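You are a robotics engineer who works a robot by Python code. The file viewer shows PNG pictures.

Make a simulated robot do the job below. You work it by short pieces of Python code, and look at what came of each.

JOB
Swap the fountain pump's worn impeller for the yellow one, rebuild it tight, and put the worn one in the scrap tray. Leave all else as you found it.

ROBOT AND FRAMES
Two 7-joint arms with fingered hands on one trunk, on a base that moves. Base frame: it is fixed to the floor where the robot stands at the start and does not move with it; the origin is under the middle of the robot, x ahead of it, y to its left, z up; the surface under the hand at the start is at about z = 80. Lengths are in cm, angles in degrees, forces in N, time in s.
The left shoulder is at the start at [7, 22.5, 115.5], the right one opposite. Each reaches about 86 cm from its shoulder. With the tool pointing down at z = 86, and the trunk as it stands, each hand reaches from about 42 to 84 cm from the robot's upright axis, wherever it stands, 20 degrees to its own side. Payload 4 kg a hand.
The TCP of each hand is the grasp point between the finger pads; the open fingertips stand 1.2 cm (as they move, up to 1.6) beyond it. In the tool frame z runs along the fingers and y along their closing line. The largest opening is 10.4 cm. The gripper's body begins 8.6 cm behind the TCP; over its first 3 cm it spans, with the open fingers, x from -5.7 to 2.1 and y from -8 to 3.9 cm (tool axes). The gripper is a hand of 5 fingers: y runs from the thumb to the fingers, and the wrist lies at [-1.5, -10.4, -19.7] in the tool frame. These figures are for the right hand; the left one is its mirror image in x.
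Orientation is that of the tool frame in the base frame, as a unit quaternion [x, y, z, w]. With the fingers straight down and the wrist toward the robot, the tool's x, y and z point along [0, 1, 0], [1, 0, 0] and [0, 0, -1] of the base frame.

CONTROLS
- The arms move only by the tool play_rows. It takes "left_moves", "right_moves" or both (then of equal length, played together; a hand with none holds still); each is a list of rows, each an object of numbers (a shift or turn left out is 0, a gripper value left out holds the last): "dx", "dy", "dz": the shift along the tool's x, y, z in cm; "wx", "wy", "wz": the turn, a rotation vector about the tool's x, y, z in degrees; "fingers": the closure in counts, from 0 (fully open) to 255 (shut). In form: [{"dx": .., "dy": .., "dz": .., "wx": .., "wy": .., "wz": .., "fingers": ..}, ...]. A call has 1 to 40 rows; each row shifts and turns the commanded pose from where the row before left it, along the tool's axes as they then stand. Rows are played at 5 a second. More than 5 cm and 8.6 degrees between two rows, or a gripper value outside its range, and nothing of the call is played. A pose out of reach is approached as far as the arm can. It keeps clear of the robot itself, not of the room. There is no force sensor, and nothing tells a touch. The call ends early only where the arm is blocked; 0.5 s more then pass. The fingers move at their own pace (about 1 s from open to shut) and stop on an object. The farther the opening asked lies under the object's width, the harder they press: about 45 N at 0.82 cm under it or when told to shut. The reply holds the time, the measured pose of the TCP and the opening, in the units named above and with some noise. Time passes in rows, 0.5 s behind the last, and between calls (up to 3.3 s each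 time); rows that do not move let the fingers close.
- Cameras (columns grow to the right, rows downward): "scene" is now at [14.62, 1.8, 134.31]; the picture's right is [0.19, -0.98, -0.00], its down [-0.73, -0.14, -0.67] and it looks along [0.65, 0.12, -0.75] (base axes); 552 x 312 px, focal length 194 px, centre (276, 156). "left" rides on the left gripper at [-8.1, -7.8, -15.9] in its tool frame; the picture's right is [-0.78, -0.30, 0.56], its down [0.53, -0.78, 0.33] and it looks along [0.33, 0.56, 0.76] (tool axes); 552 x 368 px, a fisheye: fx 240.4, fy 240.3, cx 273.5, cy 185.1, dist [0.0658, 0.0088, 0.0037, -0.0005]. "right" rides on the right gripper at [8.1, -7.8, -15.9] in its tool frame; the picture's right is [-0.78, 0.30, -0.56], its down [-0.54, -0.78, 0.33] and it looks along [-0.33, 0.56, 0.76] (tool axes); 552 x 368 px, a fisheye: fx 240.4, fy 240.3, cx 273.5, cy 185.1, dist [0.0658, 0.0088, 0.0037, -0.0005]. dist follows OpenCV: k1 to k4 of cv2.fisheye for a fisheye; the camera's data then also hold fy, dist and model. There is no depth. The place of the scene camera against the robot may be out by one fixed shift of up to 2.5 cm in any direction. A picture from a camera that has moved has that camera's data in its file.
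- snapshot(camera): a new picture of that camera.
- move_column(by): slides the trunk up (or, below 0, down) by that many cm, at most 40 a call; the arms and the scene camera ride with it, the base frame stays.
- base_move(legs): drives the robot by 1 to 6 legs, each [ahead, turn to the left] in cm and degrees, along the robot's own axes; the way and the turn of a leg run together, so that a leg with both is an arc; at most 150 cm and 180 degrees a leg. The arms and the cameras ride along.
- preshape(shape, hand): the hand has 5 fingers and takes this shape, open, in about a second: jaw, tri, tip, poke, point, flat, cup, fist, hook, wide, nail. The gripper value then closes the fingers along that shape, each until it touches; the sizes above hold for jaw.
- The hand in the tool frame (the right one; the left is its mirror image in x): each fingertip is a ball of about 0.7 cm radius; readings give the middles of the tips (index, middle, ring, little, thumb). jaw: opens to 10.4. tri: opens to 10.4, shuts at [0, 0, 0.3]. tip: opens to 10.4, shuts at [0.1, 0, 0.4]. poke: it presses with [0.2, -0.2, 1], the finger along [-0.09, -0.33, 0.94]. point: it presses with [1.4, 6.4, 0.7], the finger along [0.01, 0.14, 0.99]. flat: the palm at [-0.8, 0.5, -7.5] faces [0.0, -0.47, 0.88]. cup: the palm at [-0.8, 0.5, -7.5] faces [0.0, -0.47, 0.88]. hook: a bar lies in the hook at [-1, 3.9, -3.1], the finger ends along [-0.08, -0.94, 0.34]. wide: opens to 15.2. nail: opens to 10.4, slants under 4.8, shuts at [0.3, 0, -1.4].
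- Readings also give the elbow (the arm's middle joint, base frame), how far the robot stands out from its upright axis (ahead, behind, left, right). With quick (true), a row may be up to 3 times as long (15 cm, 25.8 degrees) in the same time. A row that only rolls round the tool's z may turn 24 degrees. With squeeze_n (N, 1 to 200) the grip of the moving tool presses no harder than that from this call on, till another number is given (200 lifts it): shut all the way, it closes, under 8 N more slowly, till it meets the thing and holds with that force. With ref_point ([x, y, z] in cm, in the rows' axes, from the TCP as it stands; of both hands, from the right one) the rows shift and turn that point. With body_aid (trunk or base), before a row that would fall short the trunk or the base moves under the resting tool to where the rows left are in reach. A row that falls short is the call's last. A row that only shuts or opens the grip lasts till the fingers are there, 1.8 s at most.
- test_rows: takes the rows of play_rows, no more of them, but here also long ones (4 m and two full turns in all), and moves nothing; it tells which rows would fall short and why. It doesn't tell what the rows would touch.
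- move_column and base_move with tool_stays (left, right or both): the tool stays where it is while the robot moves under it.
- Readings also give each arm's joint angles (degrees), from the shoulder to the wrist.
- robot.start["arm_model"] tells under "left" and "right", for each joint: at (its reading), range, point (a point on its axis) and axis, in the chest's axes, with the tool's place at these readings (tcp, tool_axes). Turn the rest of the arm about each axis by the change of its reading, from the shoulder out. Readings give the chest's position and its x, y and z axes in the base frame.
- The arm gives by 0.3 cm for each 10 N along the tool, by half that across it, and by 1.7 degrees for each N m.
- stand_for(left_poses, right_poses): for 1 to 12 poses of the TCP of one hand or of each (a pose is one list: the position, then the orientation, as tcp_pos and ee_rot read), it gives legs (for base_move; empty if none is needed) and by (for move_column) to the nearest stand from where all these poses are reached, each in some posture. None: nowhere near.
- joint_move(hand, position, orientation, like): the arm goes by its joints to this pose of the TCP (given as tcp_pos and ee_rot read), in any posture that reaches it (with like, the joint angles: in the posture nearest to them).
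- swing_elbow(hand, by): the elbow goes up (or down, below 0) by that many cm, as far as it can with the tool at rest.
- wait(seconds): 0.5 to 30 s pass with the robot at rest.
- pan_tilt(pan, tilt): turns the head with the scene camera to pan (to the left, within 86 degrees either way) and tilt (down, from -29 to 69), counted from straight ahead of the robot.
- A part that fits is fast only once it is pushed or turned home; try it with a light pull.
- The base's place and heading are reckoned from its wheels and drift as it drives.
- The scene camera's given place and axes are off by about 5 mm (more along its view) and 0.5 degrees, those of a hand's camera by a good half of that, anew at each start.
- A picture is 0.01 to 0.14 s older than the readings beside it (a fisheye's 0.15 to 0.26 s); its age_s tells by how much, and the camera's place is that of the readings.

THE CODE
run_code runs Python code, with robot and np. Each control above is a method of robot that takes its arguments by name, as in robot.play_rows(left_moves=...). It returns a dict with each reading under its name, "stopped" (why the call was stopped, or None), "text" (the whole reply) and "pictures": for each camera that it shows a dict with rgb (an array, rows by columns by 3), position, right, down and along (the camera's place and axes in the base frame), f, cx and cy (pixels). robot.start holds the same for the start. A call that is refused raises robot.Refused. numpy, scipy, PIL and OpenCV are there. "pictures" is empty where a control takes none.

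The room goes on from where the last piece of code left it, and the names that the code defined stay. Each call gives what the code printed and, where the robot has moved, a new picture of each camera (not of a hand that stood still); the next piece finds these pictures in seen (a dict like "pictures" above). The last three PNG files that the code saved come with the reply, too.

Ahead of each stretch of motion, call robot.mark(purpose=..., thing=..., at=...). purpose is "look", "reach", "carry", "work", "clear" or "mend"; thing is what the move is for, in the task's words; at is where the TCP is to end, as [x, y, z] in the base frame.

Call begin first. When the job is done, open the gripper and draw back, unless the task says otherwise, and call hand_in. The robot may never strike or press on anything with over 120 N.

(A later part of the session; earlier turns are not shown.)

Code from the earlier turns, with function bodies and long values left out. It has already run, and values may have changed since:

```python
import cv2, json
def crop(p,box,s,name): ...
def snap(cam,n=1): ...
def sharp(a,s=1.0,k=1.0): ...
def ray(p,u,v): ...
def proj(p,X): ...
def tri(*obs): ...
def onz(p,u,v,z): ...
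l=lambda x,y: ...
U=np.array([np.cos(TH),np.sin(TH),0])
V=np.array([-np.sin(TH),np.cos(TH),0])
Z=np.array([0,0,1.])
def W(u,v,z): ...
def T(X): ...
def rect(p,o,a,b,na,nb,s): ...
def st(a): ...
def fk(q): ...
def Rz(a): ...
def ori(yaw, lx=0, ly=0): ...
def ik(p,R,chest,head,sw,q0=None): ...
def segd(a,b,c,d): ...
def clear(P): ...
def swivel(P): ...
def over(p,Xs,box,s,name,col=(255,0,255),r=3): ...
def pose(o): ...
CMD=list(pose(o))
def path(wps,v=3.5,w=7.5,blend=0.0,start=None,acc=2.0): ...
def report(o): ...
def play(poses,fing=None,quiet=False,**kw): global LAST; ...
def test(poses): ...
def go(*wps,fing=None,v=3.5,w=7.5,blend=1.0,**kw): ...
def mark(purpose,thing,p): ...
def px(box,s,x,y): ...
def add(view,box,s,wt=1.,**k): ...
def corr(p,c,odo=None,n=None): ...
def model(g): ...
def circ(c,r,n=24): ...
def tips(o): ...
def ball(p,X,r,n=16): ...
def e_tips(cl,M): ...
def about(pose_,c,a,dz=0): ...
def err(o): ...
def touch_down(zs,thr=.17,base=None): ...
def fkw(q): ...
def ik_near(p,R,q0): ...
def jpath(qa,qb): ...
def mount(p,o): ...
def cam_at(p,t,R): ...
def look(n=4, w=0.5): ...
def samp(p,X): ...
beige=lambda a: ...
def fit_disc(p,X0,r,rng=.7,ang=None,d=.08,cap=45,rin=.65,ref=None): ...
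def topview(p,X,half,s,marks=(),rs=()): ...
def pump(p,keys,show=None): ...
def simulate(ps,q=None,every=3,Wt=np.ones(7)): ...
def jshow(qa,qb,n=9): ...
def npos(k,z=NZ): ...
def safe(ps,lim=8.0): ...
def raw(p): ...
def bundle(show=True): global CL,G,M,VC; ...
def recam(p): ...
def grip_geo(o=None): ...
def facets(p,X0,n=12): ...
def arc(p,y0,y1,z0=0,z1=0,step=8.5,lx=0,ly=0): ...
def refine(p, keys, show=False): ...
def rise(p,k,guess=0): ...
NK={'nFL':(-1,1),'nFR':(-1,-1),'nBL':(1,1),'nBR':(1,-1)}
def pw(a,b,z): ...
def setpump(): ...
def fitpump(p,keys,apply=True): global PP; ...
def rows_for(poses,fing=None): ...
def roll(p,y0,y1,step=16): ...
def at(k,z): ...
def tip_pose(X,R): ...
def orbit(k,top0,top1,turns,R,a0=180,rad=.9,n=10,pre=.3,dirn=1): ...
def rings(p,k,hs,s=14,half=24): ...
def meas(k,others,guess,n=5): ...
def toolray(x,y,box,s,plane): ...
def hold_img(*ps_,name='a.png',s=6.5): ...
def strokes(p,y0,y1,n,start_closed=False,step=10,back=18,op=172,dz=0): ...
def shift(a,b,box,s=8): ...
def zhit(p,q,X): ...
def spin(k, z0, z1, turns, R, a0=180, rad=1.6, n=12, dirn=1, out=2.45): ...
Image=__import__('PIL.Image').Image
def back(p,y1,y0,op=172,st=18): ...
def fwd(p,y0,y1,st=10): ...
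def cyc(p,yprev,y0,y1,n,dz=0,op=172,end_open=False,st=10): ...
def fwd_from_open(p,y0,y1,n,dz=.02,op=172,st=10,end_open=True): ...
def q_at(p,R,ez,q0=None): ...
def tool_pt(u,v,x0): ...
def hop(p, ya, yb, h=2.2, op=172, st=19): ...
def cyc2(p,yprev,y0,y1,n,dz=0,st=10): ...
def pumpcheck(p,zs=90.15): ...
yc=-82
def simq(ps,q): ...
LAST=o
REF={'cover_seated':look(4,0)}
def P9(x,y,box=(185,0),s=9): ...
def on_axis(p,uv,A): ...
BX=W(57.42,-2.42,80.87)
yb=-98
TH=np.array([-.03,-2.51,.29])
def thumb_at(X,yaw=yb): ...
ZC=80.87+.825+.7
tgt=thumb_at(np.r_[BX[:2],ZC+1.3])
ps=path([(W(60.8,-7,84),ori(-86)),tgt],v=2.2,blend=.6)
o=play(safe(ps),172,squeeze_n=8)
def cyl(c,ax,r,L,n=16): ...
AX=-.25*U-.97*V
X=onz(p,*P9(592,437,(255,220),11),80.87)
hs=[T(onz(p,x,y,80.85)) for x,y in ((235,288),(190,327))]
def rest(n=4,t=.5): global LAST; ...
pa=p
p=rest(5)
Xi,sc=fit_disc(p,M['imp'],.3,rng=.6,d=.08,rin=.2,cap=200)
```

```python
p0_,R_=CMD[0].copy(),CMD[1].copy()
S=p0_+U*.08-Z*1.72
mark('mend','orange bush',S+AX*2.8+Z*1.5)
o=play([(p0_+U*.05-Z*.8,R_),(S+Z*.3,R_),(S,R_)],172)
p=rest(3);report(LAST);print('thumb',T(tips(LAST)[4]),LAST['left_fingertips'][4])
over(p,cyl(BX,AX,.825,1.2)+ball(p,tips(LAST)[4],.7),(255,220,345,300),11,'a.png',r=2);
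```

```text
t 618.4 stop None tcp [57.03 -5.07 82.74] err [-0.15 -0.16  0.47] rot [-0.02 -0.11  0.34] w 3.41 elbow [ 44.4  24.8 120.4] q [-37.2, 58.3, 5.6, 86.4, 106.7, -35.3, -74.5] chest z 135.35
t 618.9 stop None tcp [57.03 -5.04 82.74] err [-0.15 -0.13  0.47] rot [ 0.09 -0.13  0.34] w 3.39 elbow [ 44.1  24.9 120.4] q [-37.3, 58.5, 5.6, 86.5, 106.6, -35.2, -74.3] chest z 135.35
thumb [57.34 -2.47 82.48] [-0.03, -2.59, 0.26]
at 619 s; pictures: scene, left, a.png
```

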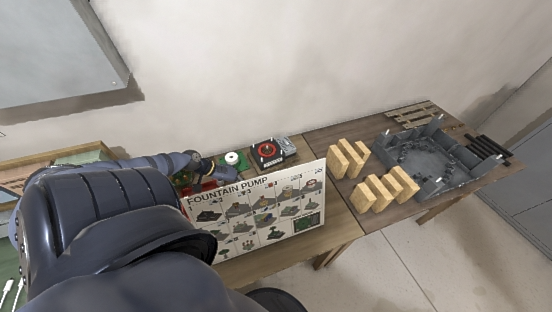

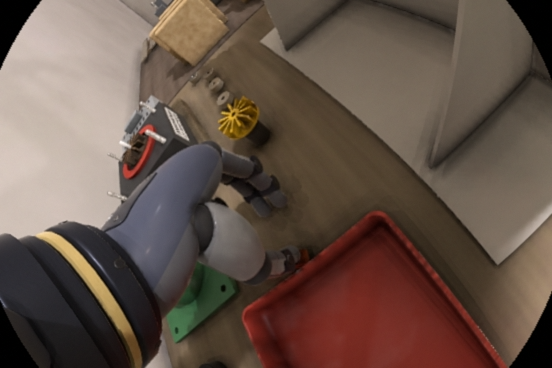

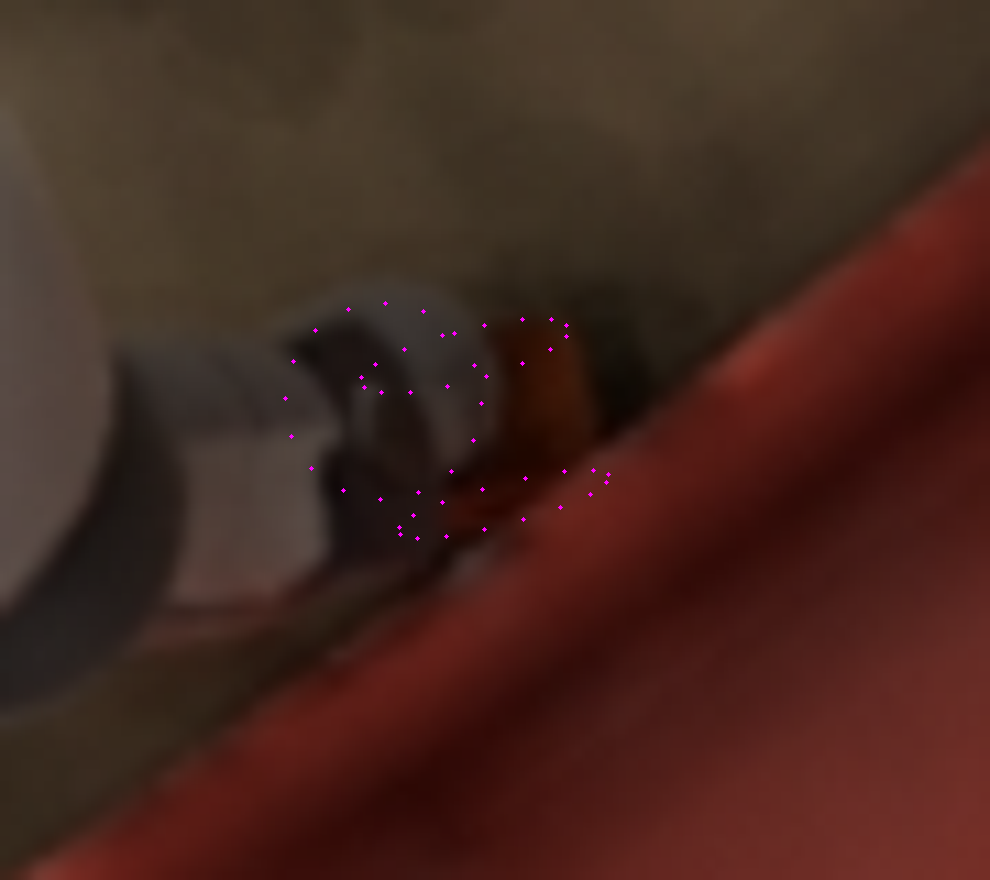

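```python
prof=[(0.1,.22),(.45,.35),(.85,.4),(1.25,.4),(1.65,.33),(2.05,.2),(2.4,.05),(2.6,.05),(2.75,.7),(2.8,1.8)]
o=play([(S+AX*s+Z*z,R_) for s,z in prof],172)
p=rest(4);print('thumb',T(tips(LAST)[4]))
over(p,cyl(BX+AX*1.43-Z*.2,Z,.825,1.2),(255,220,345,300),11,'a.png',r=2);
```

```text
t 621.4 stop None tcp [56.28 -7.69 84.07] err [-0.2  -0.06  0.  ] rot [0.   0.   0.46] w 3.3 elbow [ 46.   23.8 121.5] q [-36.0, 62.4, 2.2, 90.9, 104.1, -31.5, -66.4] chest z 135.03
thumb [56.6  -5.15 83.84]
at 622 s; pictures: scene, left, a.png
```

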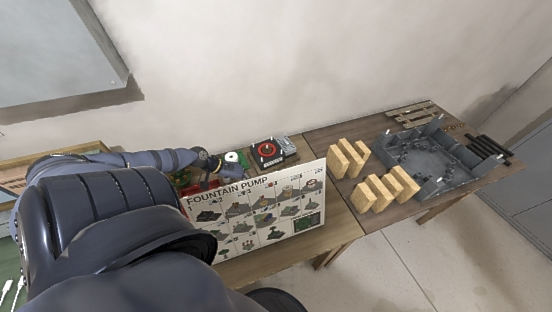

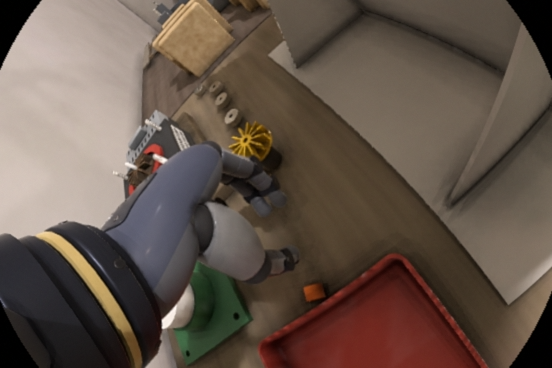

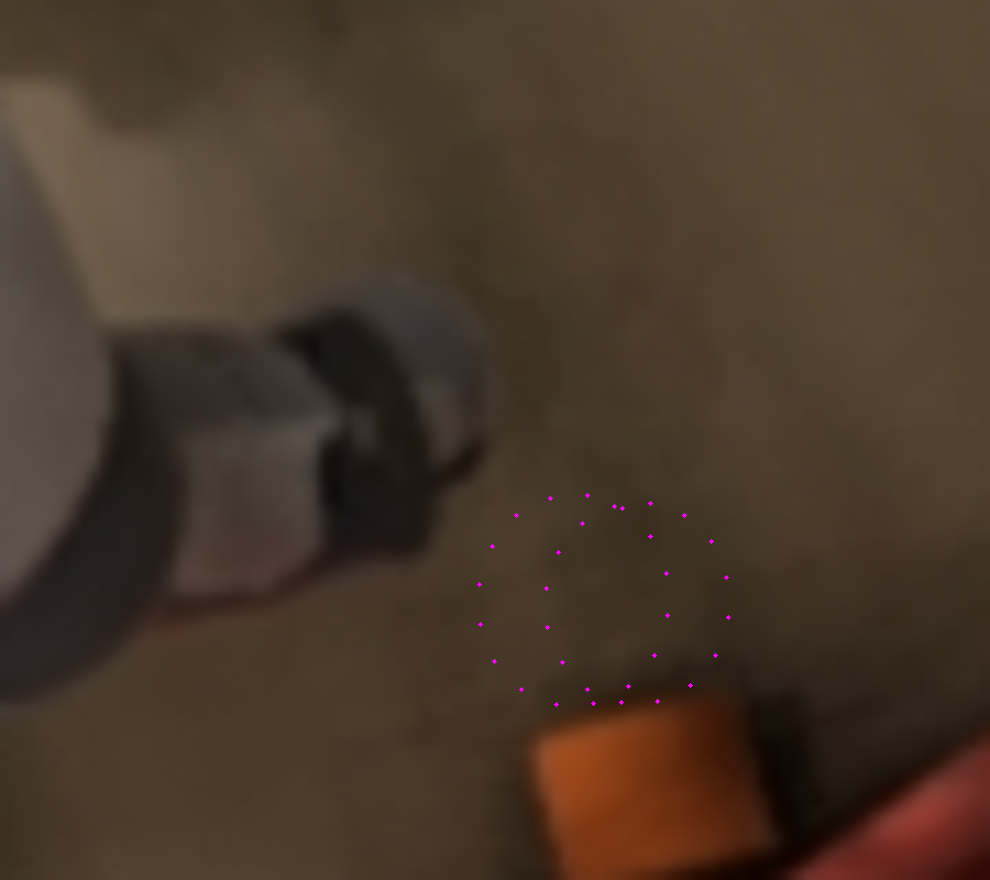

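```python
over(p,cyl(BX,AX,.825,1.2),(275,255,355,325),12,'a.png',r=2)
X=onz(p,314.5,292,80.87);print(T(X))
Image.fromarray(topview(p,X,4,110,marks=[BX])).save('b.png')
for uv in [(261,350),(300,321),(345,288),(392,254)]: print(T(onz(p,*uv,82.3)))
```

```text
[57.36 -2.2  80.87]
[63.81  0.16 82.3 ]
[59.06 -0.52 82.3 ]
[54.48 -0.92 82.3 ]
[50.23 -1.   82.3 ]
at 622 s; pictures: a.png, b.png
```

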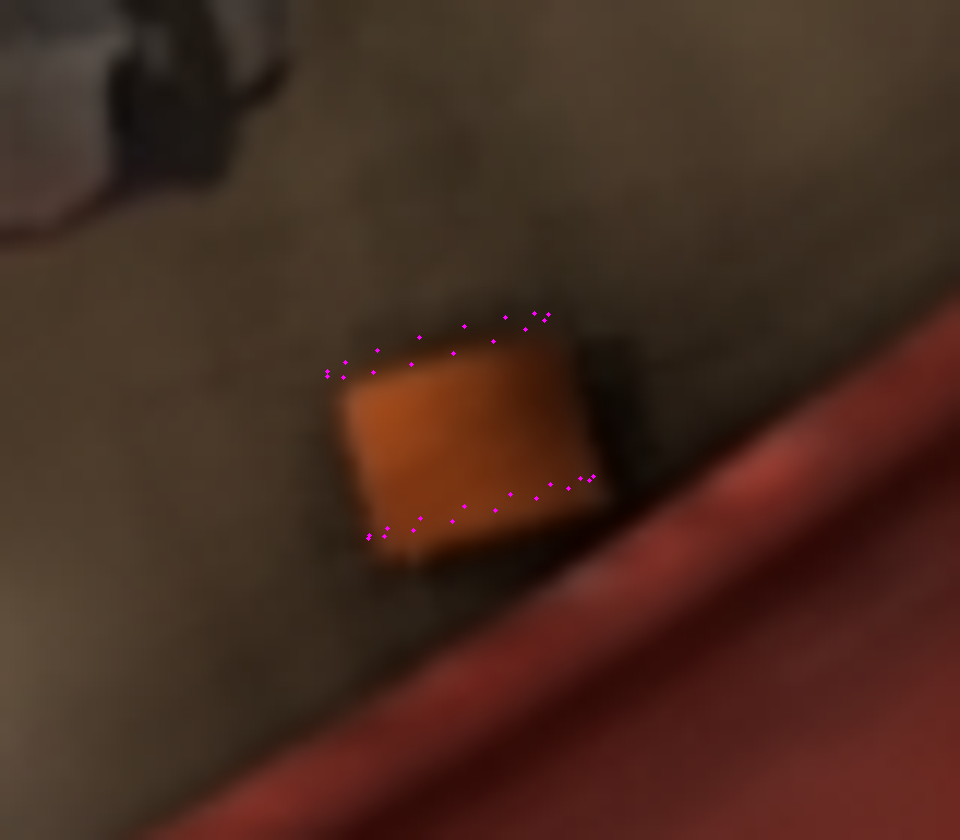

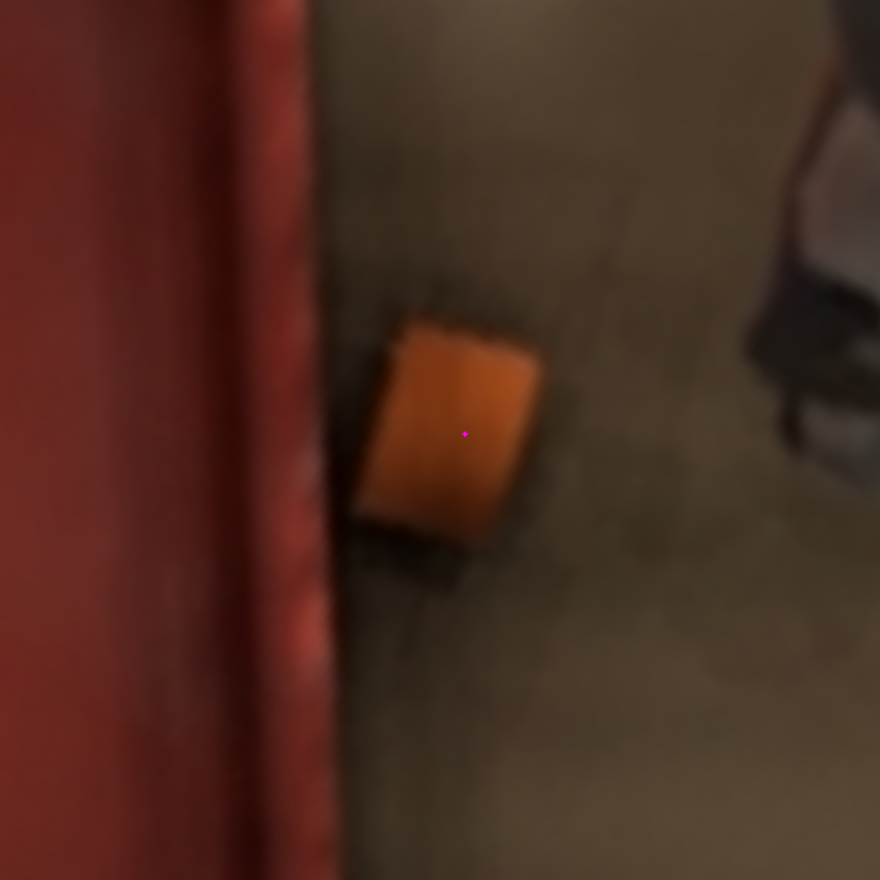

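```python
BX=W(57.38,-2.22,80.87);AX=-.29*U-.957*V
S=thumb_at(np.r_[(BX-AX*.2)[:2],82.15])[0]+U*.1+V*.08
mark('mend','orange bush',S+AX*2.6)
o=play([(S+Z*1.6+AX*1.2,R_),(S+Z*1.2,R_),(S+Z*.45,R_),(S,R_)],172)
ims=[rest(2)];print('thumb',T(tips(LAST)[4]),err(LAST))
o=play([(S+AX*.35+Z*.03,R_),(S+AX*.7+Z*.08,R_)],172,quiet=True);ims.append(rest(2));print('thumb',T(tips(LAST)[4]),err(LAST),LAST['left_fingertips'][4])
Image.fromarray(np.hstack([over(x,[],(270,230,330,295),9,None) for x in ims])).save('a.png')
```

```text
t 623.0 stop None tcp [57.16 -4.64 82.71] err [-0.06 -0.2   0.27] rot [ 0.11 -0.02  0.46] w 3.28 elbow [ 44.1  25.  120.7] q [-38.3, 58.5, 6.7, 86.5, 107.7, -35.5, -75.3] chest z 135.16
thumb [57.47 -2.13 82.49] [-0.06 -0.21  0.26]
thumb [57.23 -3.09 82.54] [-0.14 -0.22  0.2 ] [0.05, -2.26, 0.18]
at 625 s; pictures: scene, left, a.png
```

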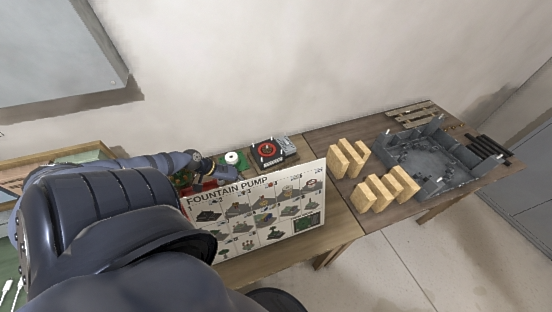

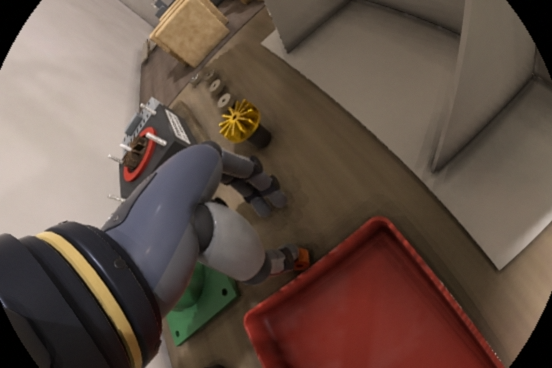

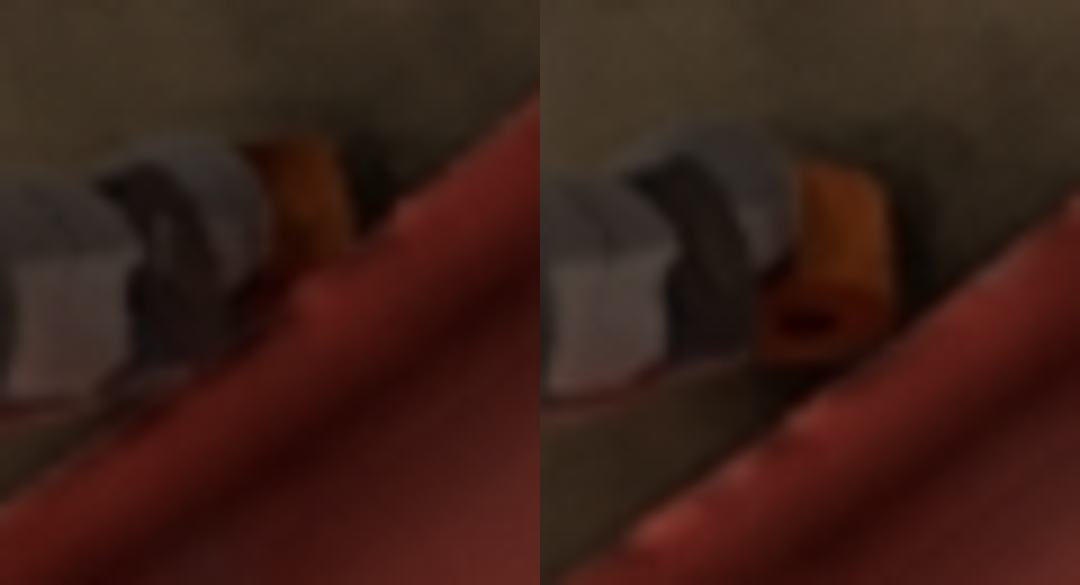

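```python
p=ims[-1]=look(6,0)
def bush_pose(s,th,lat=0,yw=0):
    ax0=Rz(yw)@AX;sd=np.cross(Z,ax0);piv=BX+AX*(.6+s)+sd*lat;piv[2]=80.05
    t_=np.radians(th);ax=ax0*np.cos(t_)-Z*np.sin(t_);up=ax0*np.sin(t_)+Z*np.cos(t_)
    return piv-ax*.6+up*.825,ax
out=[]
for s,th in ((0.3,10),(0.3,20),(.6,10)):
    c_,ax=bush_pose(s,th);im=over(p,cyl(c_,ax,.825,1.2)+cyl(c_-ax*.3,ax,.3,.6)[:16],(280,238,322,280),12,None,r=2)
    out.append(np.clip(im.astype(float)*1.8,0,255).astype(np.uint8))
Image.fromarray(np.hstack(out)).save('a.png')
```

```text
at 625 s; pictures: a.png
```

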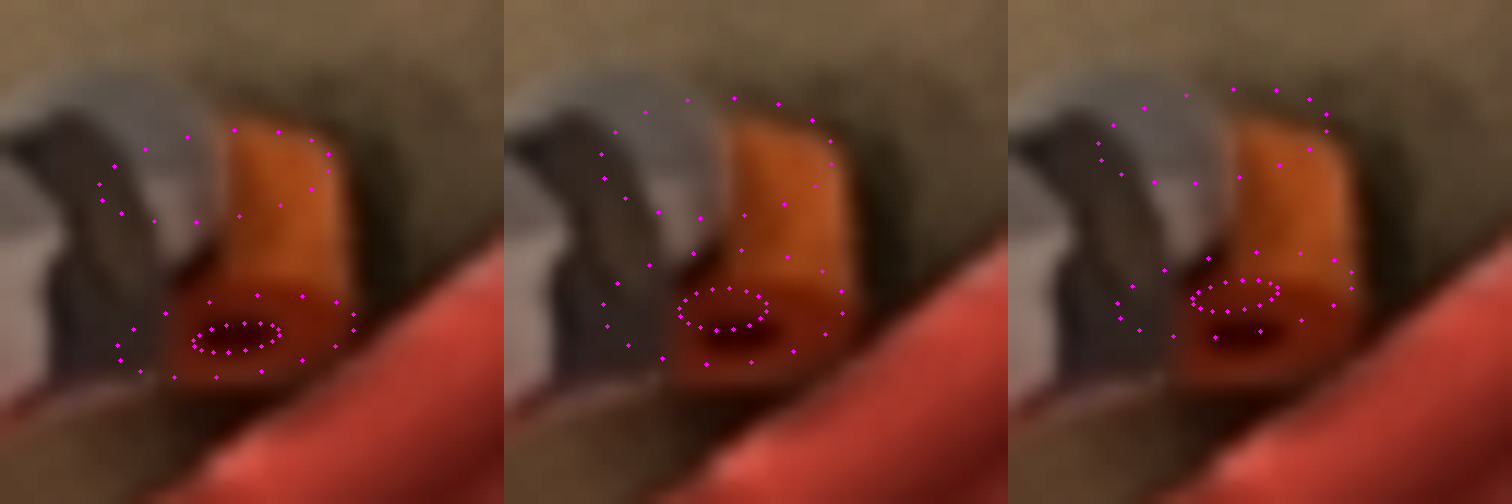

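```python
S1=CMD[0].copy()
prof=[(.35,-.08),(.7,-.12),(1.05,-.22),(1.35,-.33),(1.6,-.42)]
o=play([(S1+AX*s+Z*z,R_) for s,z in prof],172)
p=rest(4);print('thumb',T(tips(LAST)[4]),err(LAST),LAST['left_fingertips'][4])
Image.fromarray(np.clip(over(p,[],(270,225,330,295),12,None).astype(float)*1.8,0,255).astype(np.uint8)).save('a.png')
```

```text
t 626.5 stop None tcp [56.46 -6.83 82.24] err [-0.1  -0.19  0.14] rot [0.   0.   0.34] w 3.3 elbow [ 44.6  24.2 120.1] q [-34.1, 59.0, 2.0, 87.3, 104.3, -33.6, -70.8] chest z 135.19
thumb [56.83 -4.38 81.97] [-0.1  -0.16  0.13] [0.05, -2.44, 0.26]
at 627 s; pictures: scene, left, a.png
```

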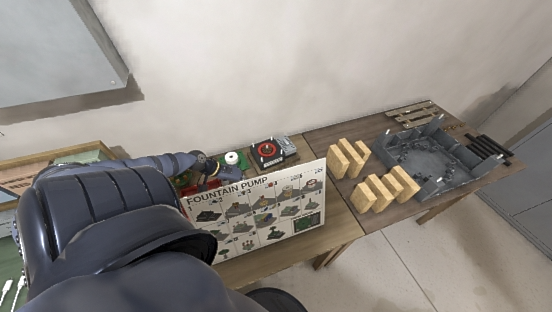

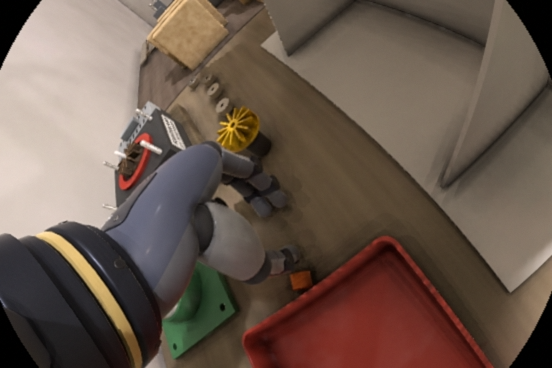

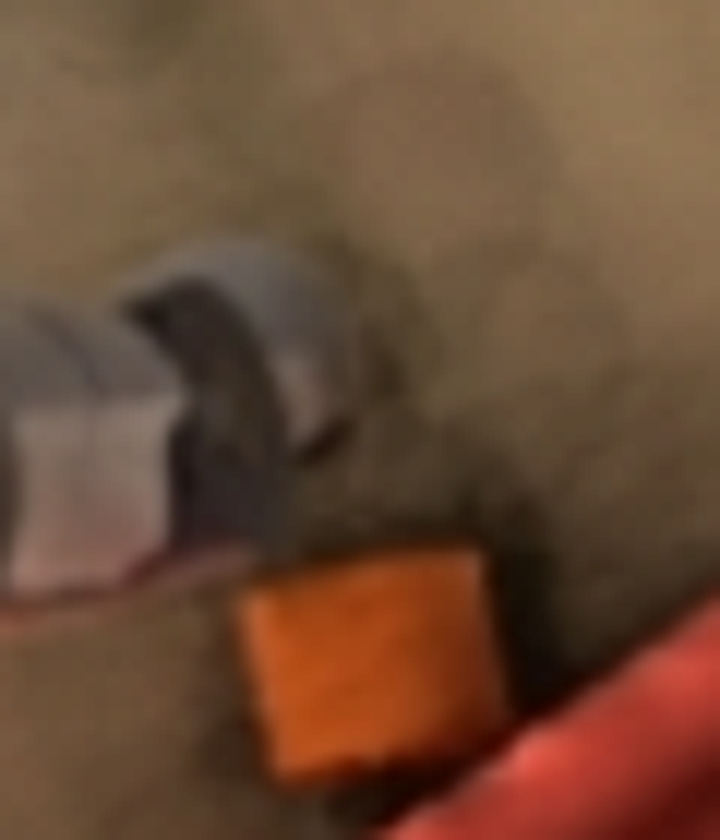

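```python
def orange(p,box):
    a=p['rgb'][box[1]:box[3],box[0]:box[2]].astype(float);a=cv2.resize(a,None,fx=6,fy=6,interpolation=cv2.INTER_CUBIC)
    m=(a[...,0]>a[...,1]*1.6)&(a[...,1]>a[...,2]*1.6)&(a[...,0]>45)
    n,lab,st,ce=cv2.connectedComponentsWithStats(m.astype(np.uint8));i=1+st[1:,4].argmax();ys,xs=np.nonzero(lab==i)
    return np.c_[(xs+.5)/6-.5+box[0],(ys+.5)/6-.5+box[1]]
pts=orange(p,(280,260,325,300));G_=np.array([T(onz(p,u,v,80.87))[:2] for u,v in pts[::7]])
r_=cv2.minAreaRect(G_.astype(np.float32));print(r_,G_.mean(0))
BX=W(*G_.mean(0),80.87)
over(p,cyl(BX,AX,.825,1.2),(275,250,335,305),12,'a.png',r=2)
yb=-106;R_=ori(yb);FM=np.array([0,3.0,.39])
S=np.r_[(BX-AX*.1)[:2],82.1]-R_@FM
ps=path([(CMD[0]+Z*1.6,CMD[1]),(S+Z*1.6,R_),(S+Z*.8,R_)],v=1.8,blend=.5);print(simulate(ps,every=2))
```

```text
((57.45104217529297, -2.4383883476257324), (1.4818769693374634, 1.9803320169448853), 67.27227783203125) [57.41 -2.46]
Traceback (most recent call last):
  File "code151", line 12, in <module>
    ps=path([(CMD[0]+Z*1.6,CMD[1]),(S+Z*1.6,R_),(S+Z*.8,R_)],v=1.8,blend=.5);print(simulate(ps,every=2))
                                                                                   ~~~~~~~~^^^^^^^^^^^^
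  File "code43", line 15, in simulate
    e=res(q)
  File "code43", line 13, in res
    def res(q): a,B,P=fk(q);return np.r_[pc-a,Rot.from_matrix(Rt@B.T).as_rotvec()*20]
                      ~~^^^
  File "code6", line 10, in fk
    Ri=Rot.from_rotvec(AX[i]*np.radians(q[i]-Q0[i])).as_matrix()
       ~~~~~~~~~~~~~~~^^^^^^^^^^^^^^^^^^^^^^^^^^^^^^
ValueError: Expected `rot_vec` to have shape (3,) or (N, 3), got ()
at 627 s; pictures: a.png
```

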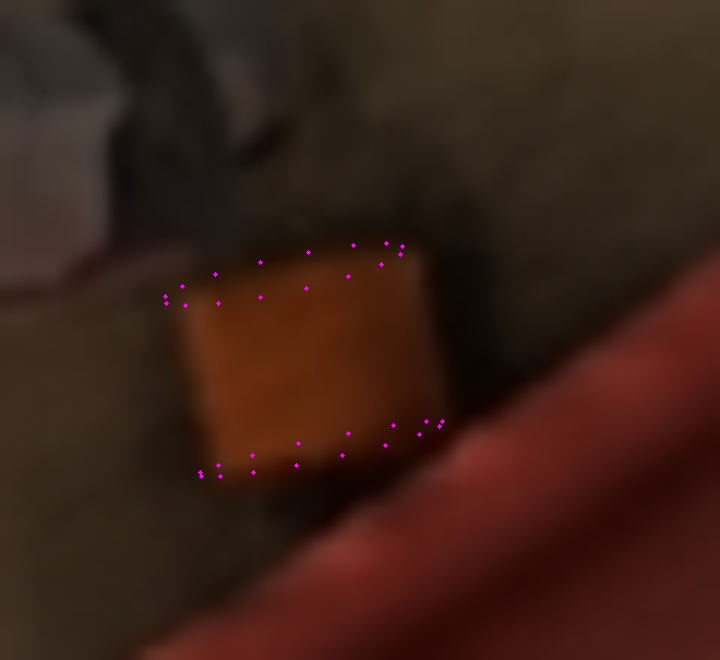

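```python
BA=AX.copy()
am=robot.start['arm_model']['left']; print(am if not isinstance(am,dict) else {k_:(v if k_!='joints' else v[:2]) for k_,v in am.items()})
import types,builtins
used=set()
for nm,fn in list(globals().items()):
    if isinstance(fn,types.FunctionType):
        def names(c):
            s_=set(c.co_names)
            for x in c.co_consts:
                if isinstance(x,types.CodeType): s_|=names(x)
            return s_
        used|={n_ for n_ in names(fn.__code__) if n_ in globals() and not isinstance(globals()[n_],(types.FunctionType,types.ModuleType,type))}
print(sorted(used))
```

```text
{'at': [75.3, 26.1, -45.52, 103.15, 46.76, -110.08, 50.44], 'range': [[-66.0, 170.0], [-23.0, 147.0], [-147.0, 147.0], [2.0, 144.0], [-164.0, 164.0], [-115.0, 115.0], [-172.0, 172.0]], 'point': [[6.98, 15.51, 0.01], [6.98, 22.51, 0.01], [15.58, 26.86, -2.25], [36.61, 35.75, -6.31], [41.21, 29.13, -0.19], [46.92, 13.87, 13.18], [50.23, 13.87, 8.79]], 'axis': [[0.0, -1.0, 0.0001], [0.2536, 0.0001, 0.9673], [-0.8686, -0.44, 0.2277], [0.1173, -0.6292, -0.7683], [-0.2711, 0.724, -0.6343], [-0.6156, -0.637, -0.464], [-0.6019, 0.0, 0.7986]], 'slides': [False, False, False, False, False, False, False], 'tcp': [57.37, 12.37, -6.54], 'tool_axes': [[0.0, 1.0, 0.0], [1.0, 0.0, 0.0001], [0.0001, 0.0, -1.0]]}
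['AX', 'BT', 'BX', 'CL', 'CMD', 'EXTRA', 'FREE', 'G', 'HP', 'L0', 'L3', 'LAST', 'Lq', 'M', 'MB', 'MP', 'NA', 'NK', 'NP', 'OBS', 'PD', 'PP', 'PT', 'Q0', 'R', 'RD', 'RNG', 'RT0', 'TCP0', 'TF', 'TH', 'TIP', 'TIPS3', 'U', 'V', 'VC', 'VIEWS', 'Z', 'ZN', 'c_', 'p', 'r_', 'robot', 't', 'tq', 'x']
at 627 s; pictures: none, as the robot has not moved
```

```python
AX=np.array(am['axis'],float);AX/=np.linalg.norm(AX,axis=1,keepdims=True)
print('fk check',T(fkw(np.array(LAST['left_joint angles']))[0]),T(pose(LAST)[0]))
BX=W(57.3,-2.42,80.87);BA=-.27*U-.963*V
S=np.r_[(BX-BA*.1)[:2],82.1]-R_@FM
ps=path([(CMD[0]+Z*1.7,CMD[1]),(S+Z*1.9,R_),(S+Z*.7,R_)],v=1.8,blend=.5)
mark('mend','orange bush',S)
o=play(safe(ps),[172]*2+[140]*(len(ps)-2))
p=rest(4);F=tips(LAST);print(T(F[0]),T(F[1]),T(F[4]),T((F[0]+F[1])/2),err(LAST))
im=over(p,cyl(BX,BA,.825,1.2)+ball(p,F[0],.7)+ball(p,F[1],.7),(235,165,315,235),12,None,r=2);Image.fromarray(np.clip(im*1.6,0,255).astype(np.uint8)).save('a.png')
```

```text
fk check [56.46 -6.71 82.26] [56.45 -6.8  82.23]
t 629.0 stop None tcp [58.09  0.35 83.36] err [-0.07 -0.21  0.17] rot [-0.05  0.25  0.21] w 4.5 elbow [ 43.2  26.5 121.2] q [-43.0, 56.6, 14.5, 81.1, 114.1, -47.0, -92.2] chest z 135.37
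[56.43 -2.22 82.96] [57.97 -2.82 82.96] [58.99  3.29 83.06] [57.2  -2.52 82.96] [-0.05 -0.22  0.17]
at 630 s; pictures: scene, left, a.png
```

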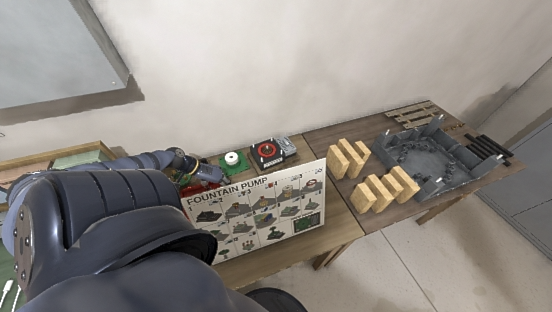

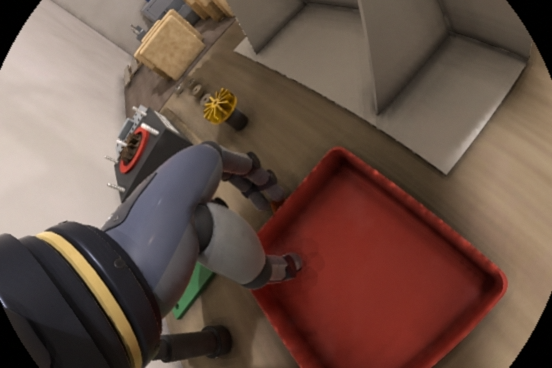

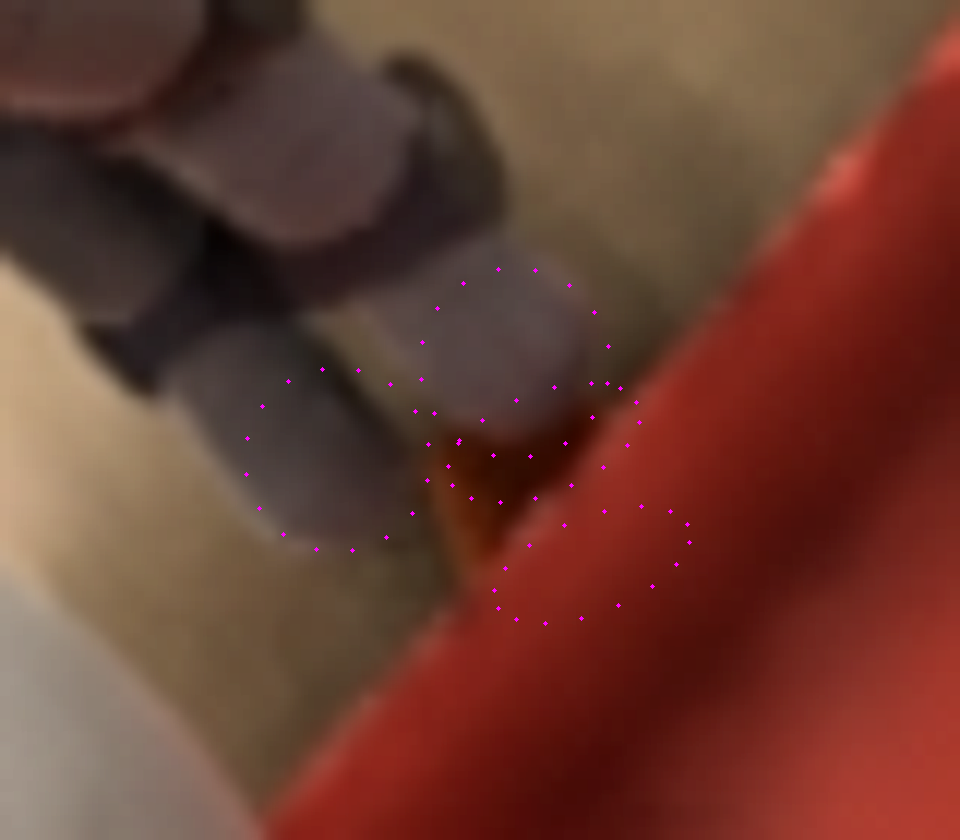

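```python
S=CMD[0]+U*.2+V*.22-Z*1.15
o=play([(S+Z*.6,R_),(S+Z*.2,R_),(S,R_)],140);F=tips(o);print(T(F[0]),T(F[1]))
e=err(o)[2]
if e<.42:
    S=S-Z*(.47-e);o=play([(S,R_)],140);F=tips(o);print(T(F[0]),T(F[1]))
p=look(2,0)
im=over(p,[],(235,165,315,235),12,None,r=2);Image.fromarray(np.clip(im*1.6,0,255).astype(np.uint8)).save('a.png')
```

```text
t 630.7 stop None tcp [58.24  0.54 82.38] err [-0.11 -0.24  0.34] rot [-0.44  0.12  0.09] w 4.67 elbow [ 42.7  25.5 120.3] q [-40.6, 55.6, 13.1, 78.8, 114.0, -47.7, -94.0] chest z 135.28
[56.56 -2.02 81.99] [58.26 -2.66 82.04]
t 631.1 stop None tcp [58.21  0.53 82.42] err [-0.14 -0.25  0.51] rot [-0.47  0.01  0.09] w 4.53 elbow [ 42.7  25.5 120.3] q [-40.5, 55.5, 13.2, 78.7, 114.0, -47.7, -94.1] chest z 135.39
[56.53 -2.03 82.03] [58.23 -2.67 82.09]
at 631 s; pictures: scene, left, a.png
```

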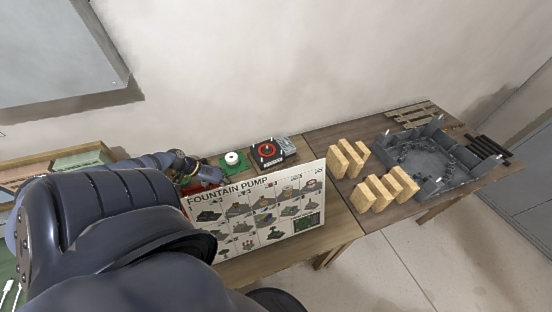

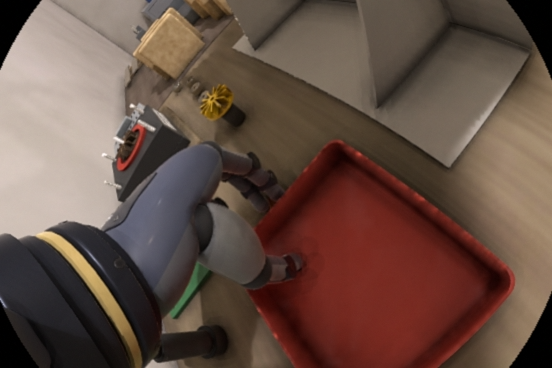

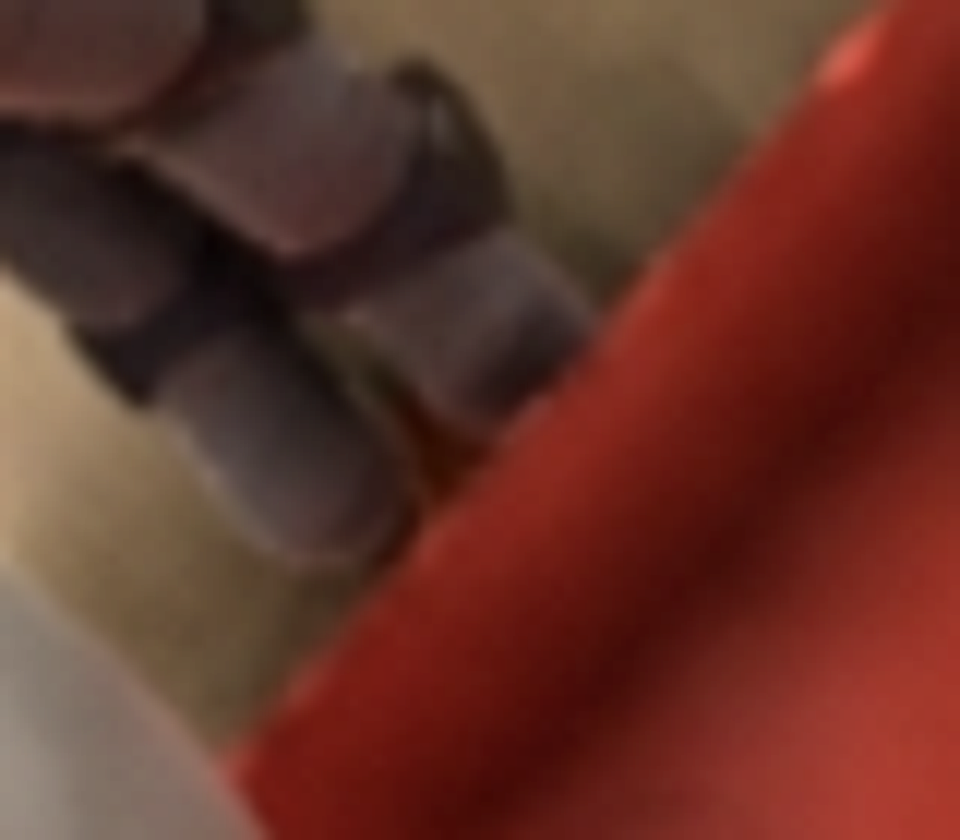

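```python
mark('mend','orange bush',S+BA*2.4+Z*2.4)
prof=[(.4,.1),(.95,.14),(1.5,.12),(2.0,.05),(2.35,0),(2.45,.5),(2.45,1.4),(2.45,2.4)]
o=play([(S+BA*s+Z*z,R_) for s,z in prof],140)
p=rest(4)
im=over(p,[],(245,170,335,250),11,None,r=2);Image.fromarray(np.clip(im*1.6,0,255).astype(np.uint8)).save('a.png')
```

```text
t 633.1 stop None tcp [57.52 -1.98 84.46] err [-0.18 -0.4   0.15] rot [ 0.11 -0.03  0.09] w 4.75 elbow [ 43.7  26.1 121.8] q [-42.9, 58.3, 13.9, 85.6, 111.2, -44.6, -85.9] chest z 135.38
at 634 s; pictures: scene, left, a.png
```

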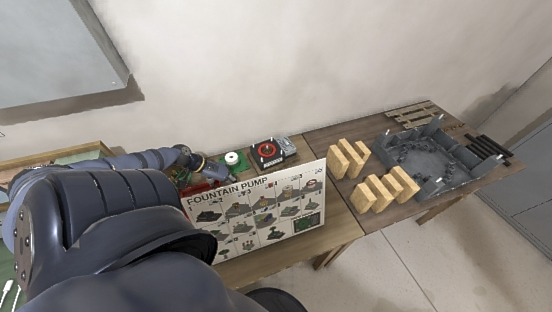

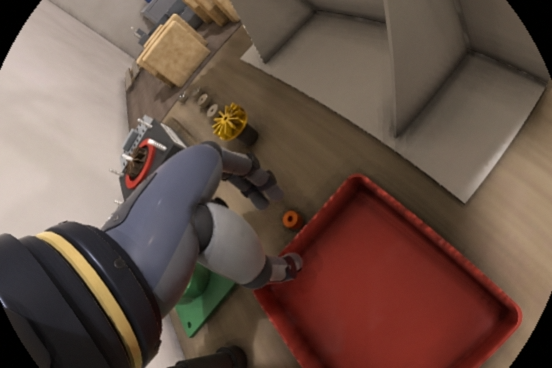

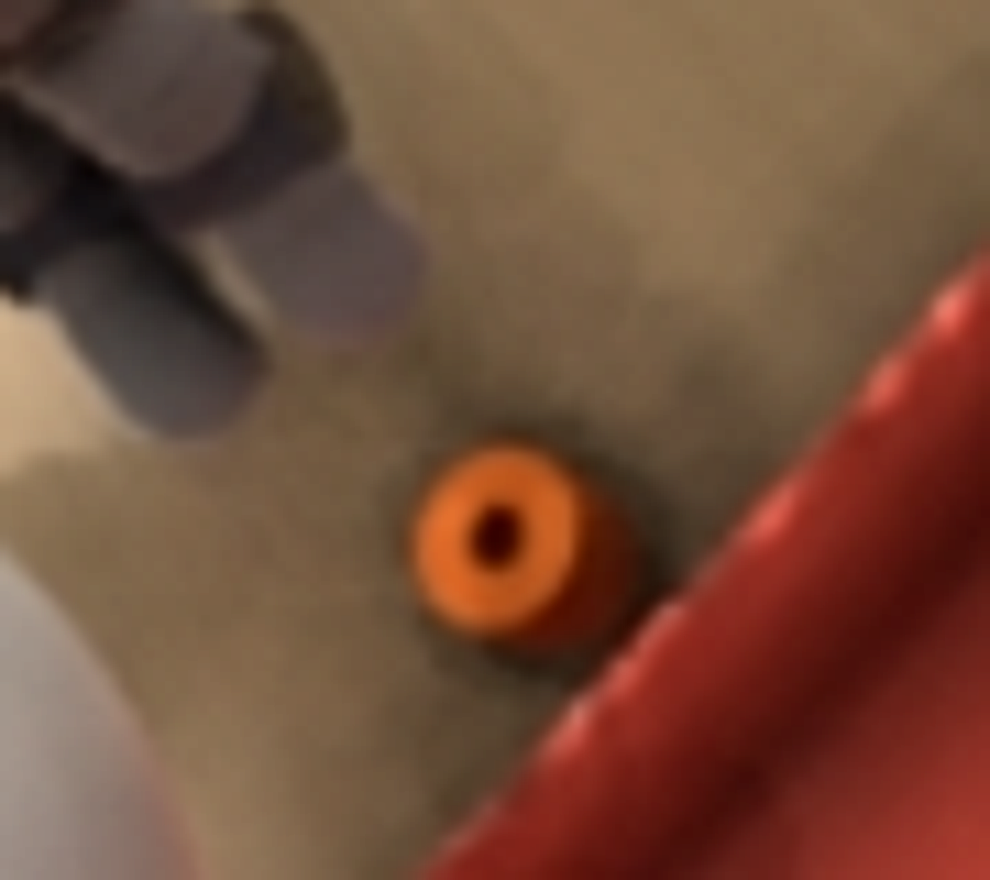

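```python
X,sc=fit_disc(p,onz(p,290,219,81.27),.82,rng=.3,rin=.75);M['bush']=X;print('bush',T(X),sc)
print('tray rim',[T(onz(p,*uv,82.3)).round(1) for uv in ((282,252),(320,209),(350,177))])
IM=W(68.27,-24.5,89.3);RI=ori(yc,0,1.2)
mark('reach','worn impeller',IM+Z*3)
ps=path([(W(59,-5,91),ori(-100)),(W(64,-15,94),ori(-90)),(IM+Z*4.5+V*1.5,RI),(IM+Z*2.6,RI)],blend=1.2)
print(simulate(ps,every=3))
o=play(safe(ps),112)
p=rest(5);REF['worn_top']=p;report(LAST);print(LAST['left_fingertips'])
Xi,sc=fit_disc(p,M['imp'],.3,rng=.6,d=.08,rin=.2,cap=200);print(T(Xi),sc)
over(p,circ(pw(0,0,88.0),4.05,36)+circ(pw(0,0,89.05),2.25,36)+[pw(0,0,90.6),pw(0,0,89.05)]+[at(x,90.0) for x in NK],(235,150,385,310),7,'a.png',r=2);
```

```text
bush [57.03 -3.56 81.27] 6.72206793166347
tray rim [array([59.2, -1.1, 82.3]), array([54.1, -1.4, 82.3]), array([50.4, -1.4, 82.3])]
[58.  -2.3 85.8] e 0.0 clr 15.5 elbow [ 44.  26. 122.] [-45.  59.  16.  87. 111. -44. -83.]
[60.9 -8.7 92.1] e 0.0 clr 18.3 elbow [ 48.  24. 127.] [-46.  70.  19.  94. 109. -37. -61.]
[ 65.4 -17.6  93.9] e 0.0 clr 19.5 elbow [ 52.  18. 125.] [ -6.  73. -14.  86.  98. -37. -40.]
[ 68.3 -24.5  91.9] e 0.0 clr 14.2 elbow [ 51.  11. 119.] [ 16.  60. -23.  73.  84. -43. -34.]
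(array([ 15.68,  59.79, -23.49,  72.58,  84.27, -43.07, -34.24]), np.float64(14.24437704947525))
t 636.1 stop None tcp [ 68.21 -24.55  91.75] err [-0.06 -0.05 -0.15] rot [0.27 0.1  0.29] w 5.77 elbow [ 51.1  11.2 119.2] q [15.6, 59.4, -22.8, 72.8, 83.1, -43.6, -33.3] chest z 135.34
t 636.6 stop None tcp [ 68.21 -24.68  91.83] err [-0.06 -0.18 -0.07] rot [ 0.03 -0.    0.4 ] w 5.77 elbow [ 51.1  11.2 119.2] q [15.6, 59.4, -22.8, 72.9, 83.0, -43.6, -33.2] chest z 135.33
[[-0.84, 3.61, 0.38], [0.9, 3.61, 0.33], [2.45, -0.64, -5.55], [3.69, -0.78, -6.15], [0.02, -3.69, 0.36]]
[ 54.55 -17.24  85.19] 12.794778464875995
at 637 s; pictures: scene, left, a.png
```

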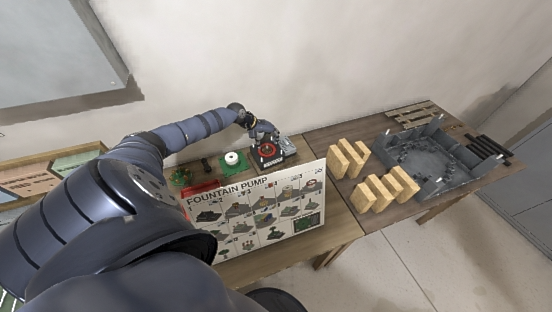

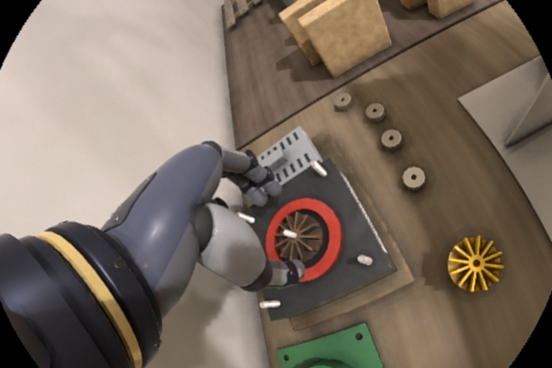

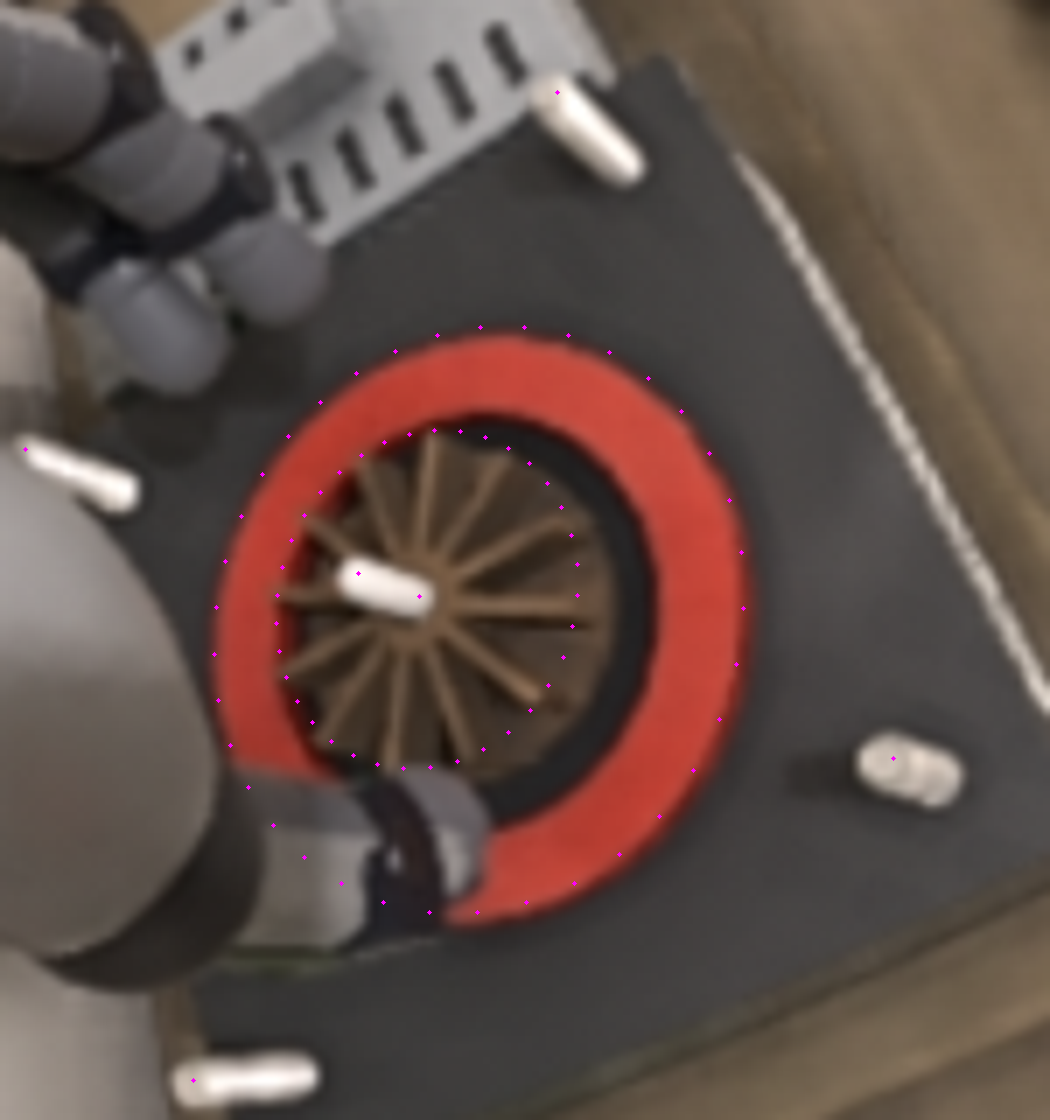

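```python
IM=W(68.25,-24.43,89.28)
mark('reach','worn impeller',IM)
o=play(safe(path([(IM,RI)],v=1.0)),112);print(T(tips(o)[0]),T(tips(o)[4]))
o=play([(IM,RI)]*2,255,squeeze_n=6);grip_geo();print(T(tips(o)[0]),T(tips(o)[4]))
p=rest(3);grip_geo()
over(p,sum([ball(p,x,.7) for x in tips(LAST)[[0,1,4]]],[]),(235,165,345,295),8,'a.png',r=2);
```

```text
t 637.6 stop None tcp [ 68.09 -24.59  89.44] err [-0.16 -0.16  0.16] rot [0.04 0.11 0.4 ] w 5.77 elbow [ 50.4  10.2 117.7] q [15.6, 56.6, -23.1, 69.1, 83.5, -42.2, -36.9] chest z 135.33
[ 67.79 -28.29  89.13] [ 67.57 -20.94  89.01]
t 639.1 stop None tcp [ 68.1  -24.55  89.44] err [-0.15 -0.12  0.16] rot [ 0.03 -0.    0.4 ] w 3.99 elbow [ 50.4  10.2 117.7] q [15.6, 56.7, -23.1, 69.2, 83.4, -42.2, -36.9] chest z 135.33
  tips [[-0.87, 2.59, 0.37], [0.85, 2.67, 0.37], [0.02, -2.96, 0.41]] centre [ 0.12 -0.1 ] R 2.86 windup 0.0
[ 67.62 -27.24  89.12] [ 67.69 -21.62  88.97]
  tips [[-0.87, 2.52, 0.43], [0.78, 2.61, 0.37], [0.02, -2.96, 0.41]] centre [ 0.1  -0.13] R 2.83 windup 1.0
at 640 s; pictures: scene, left, a.png
```

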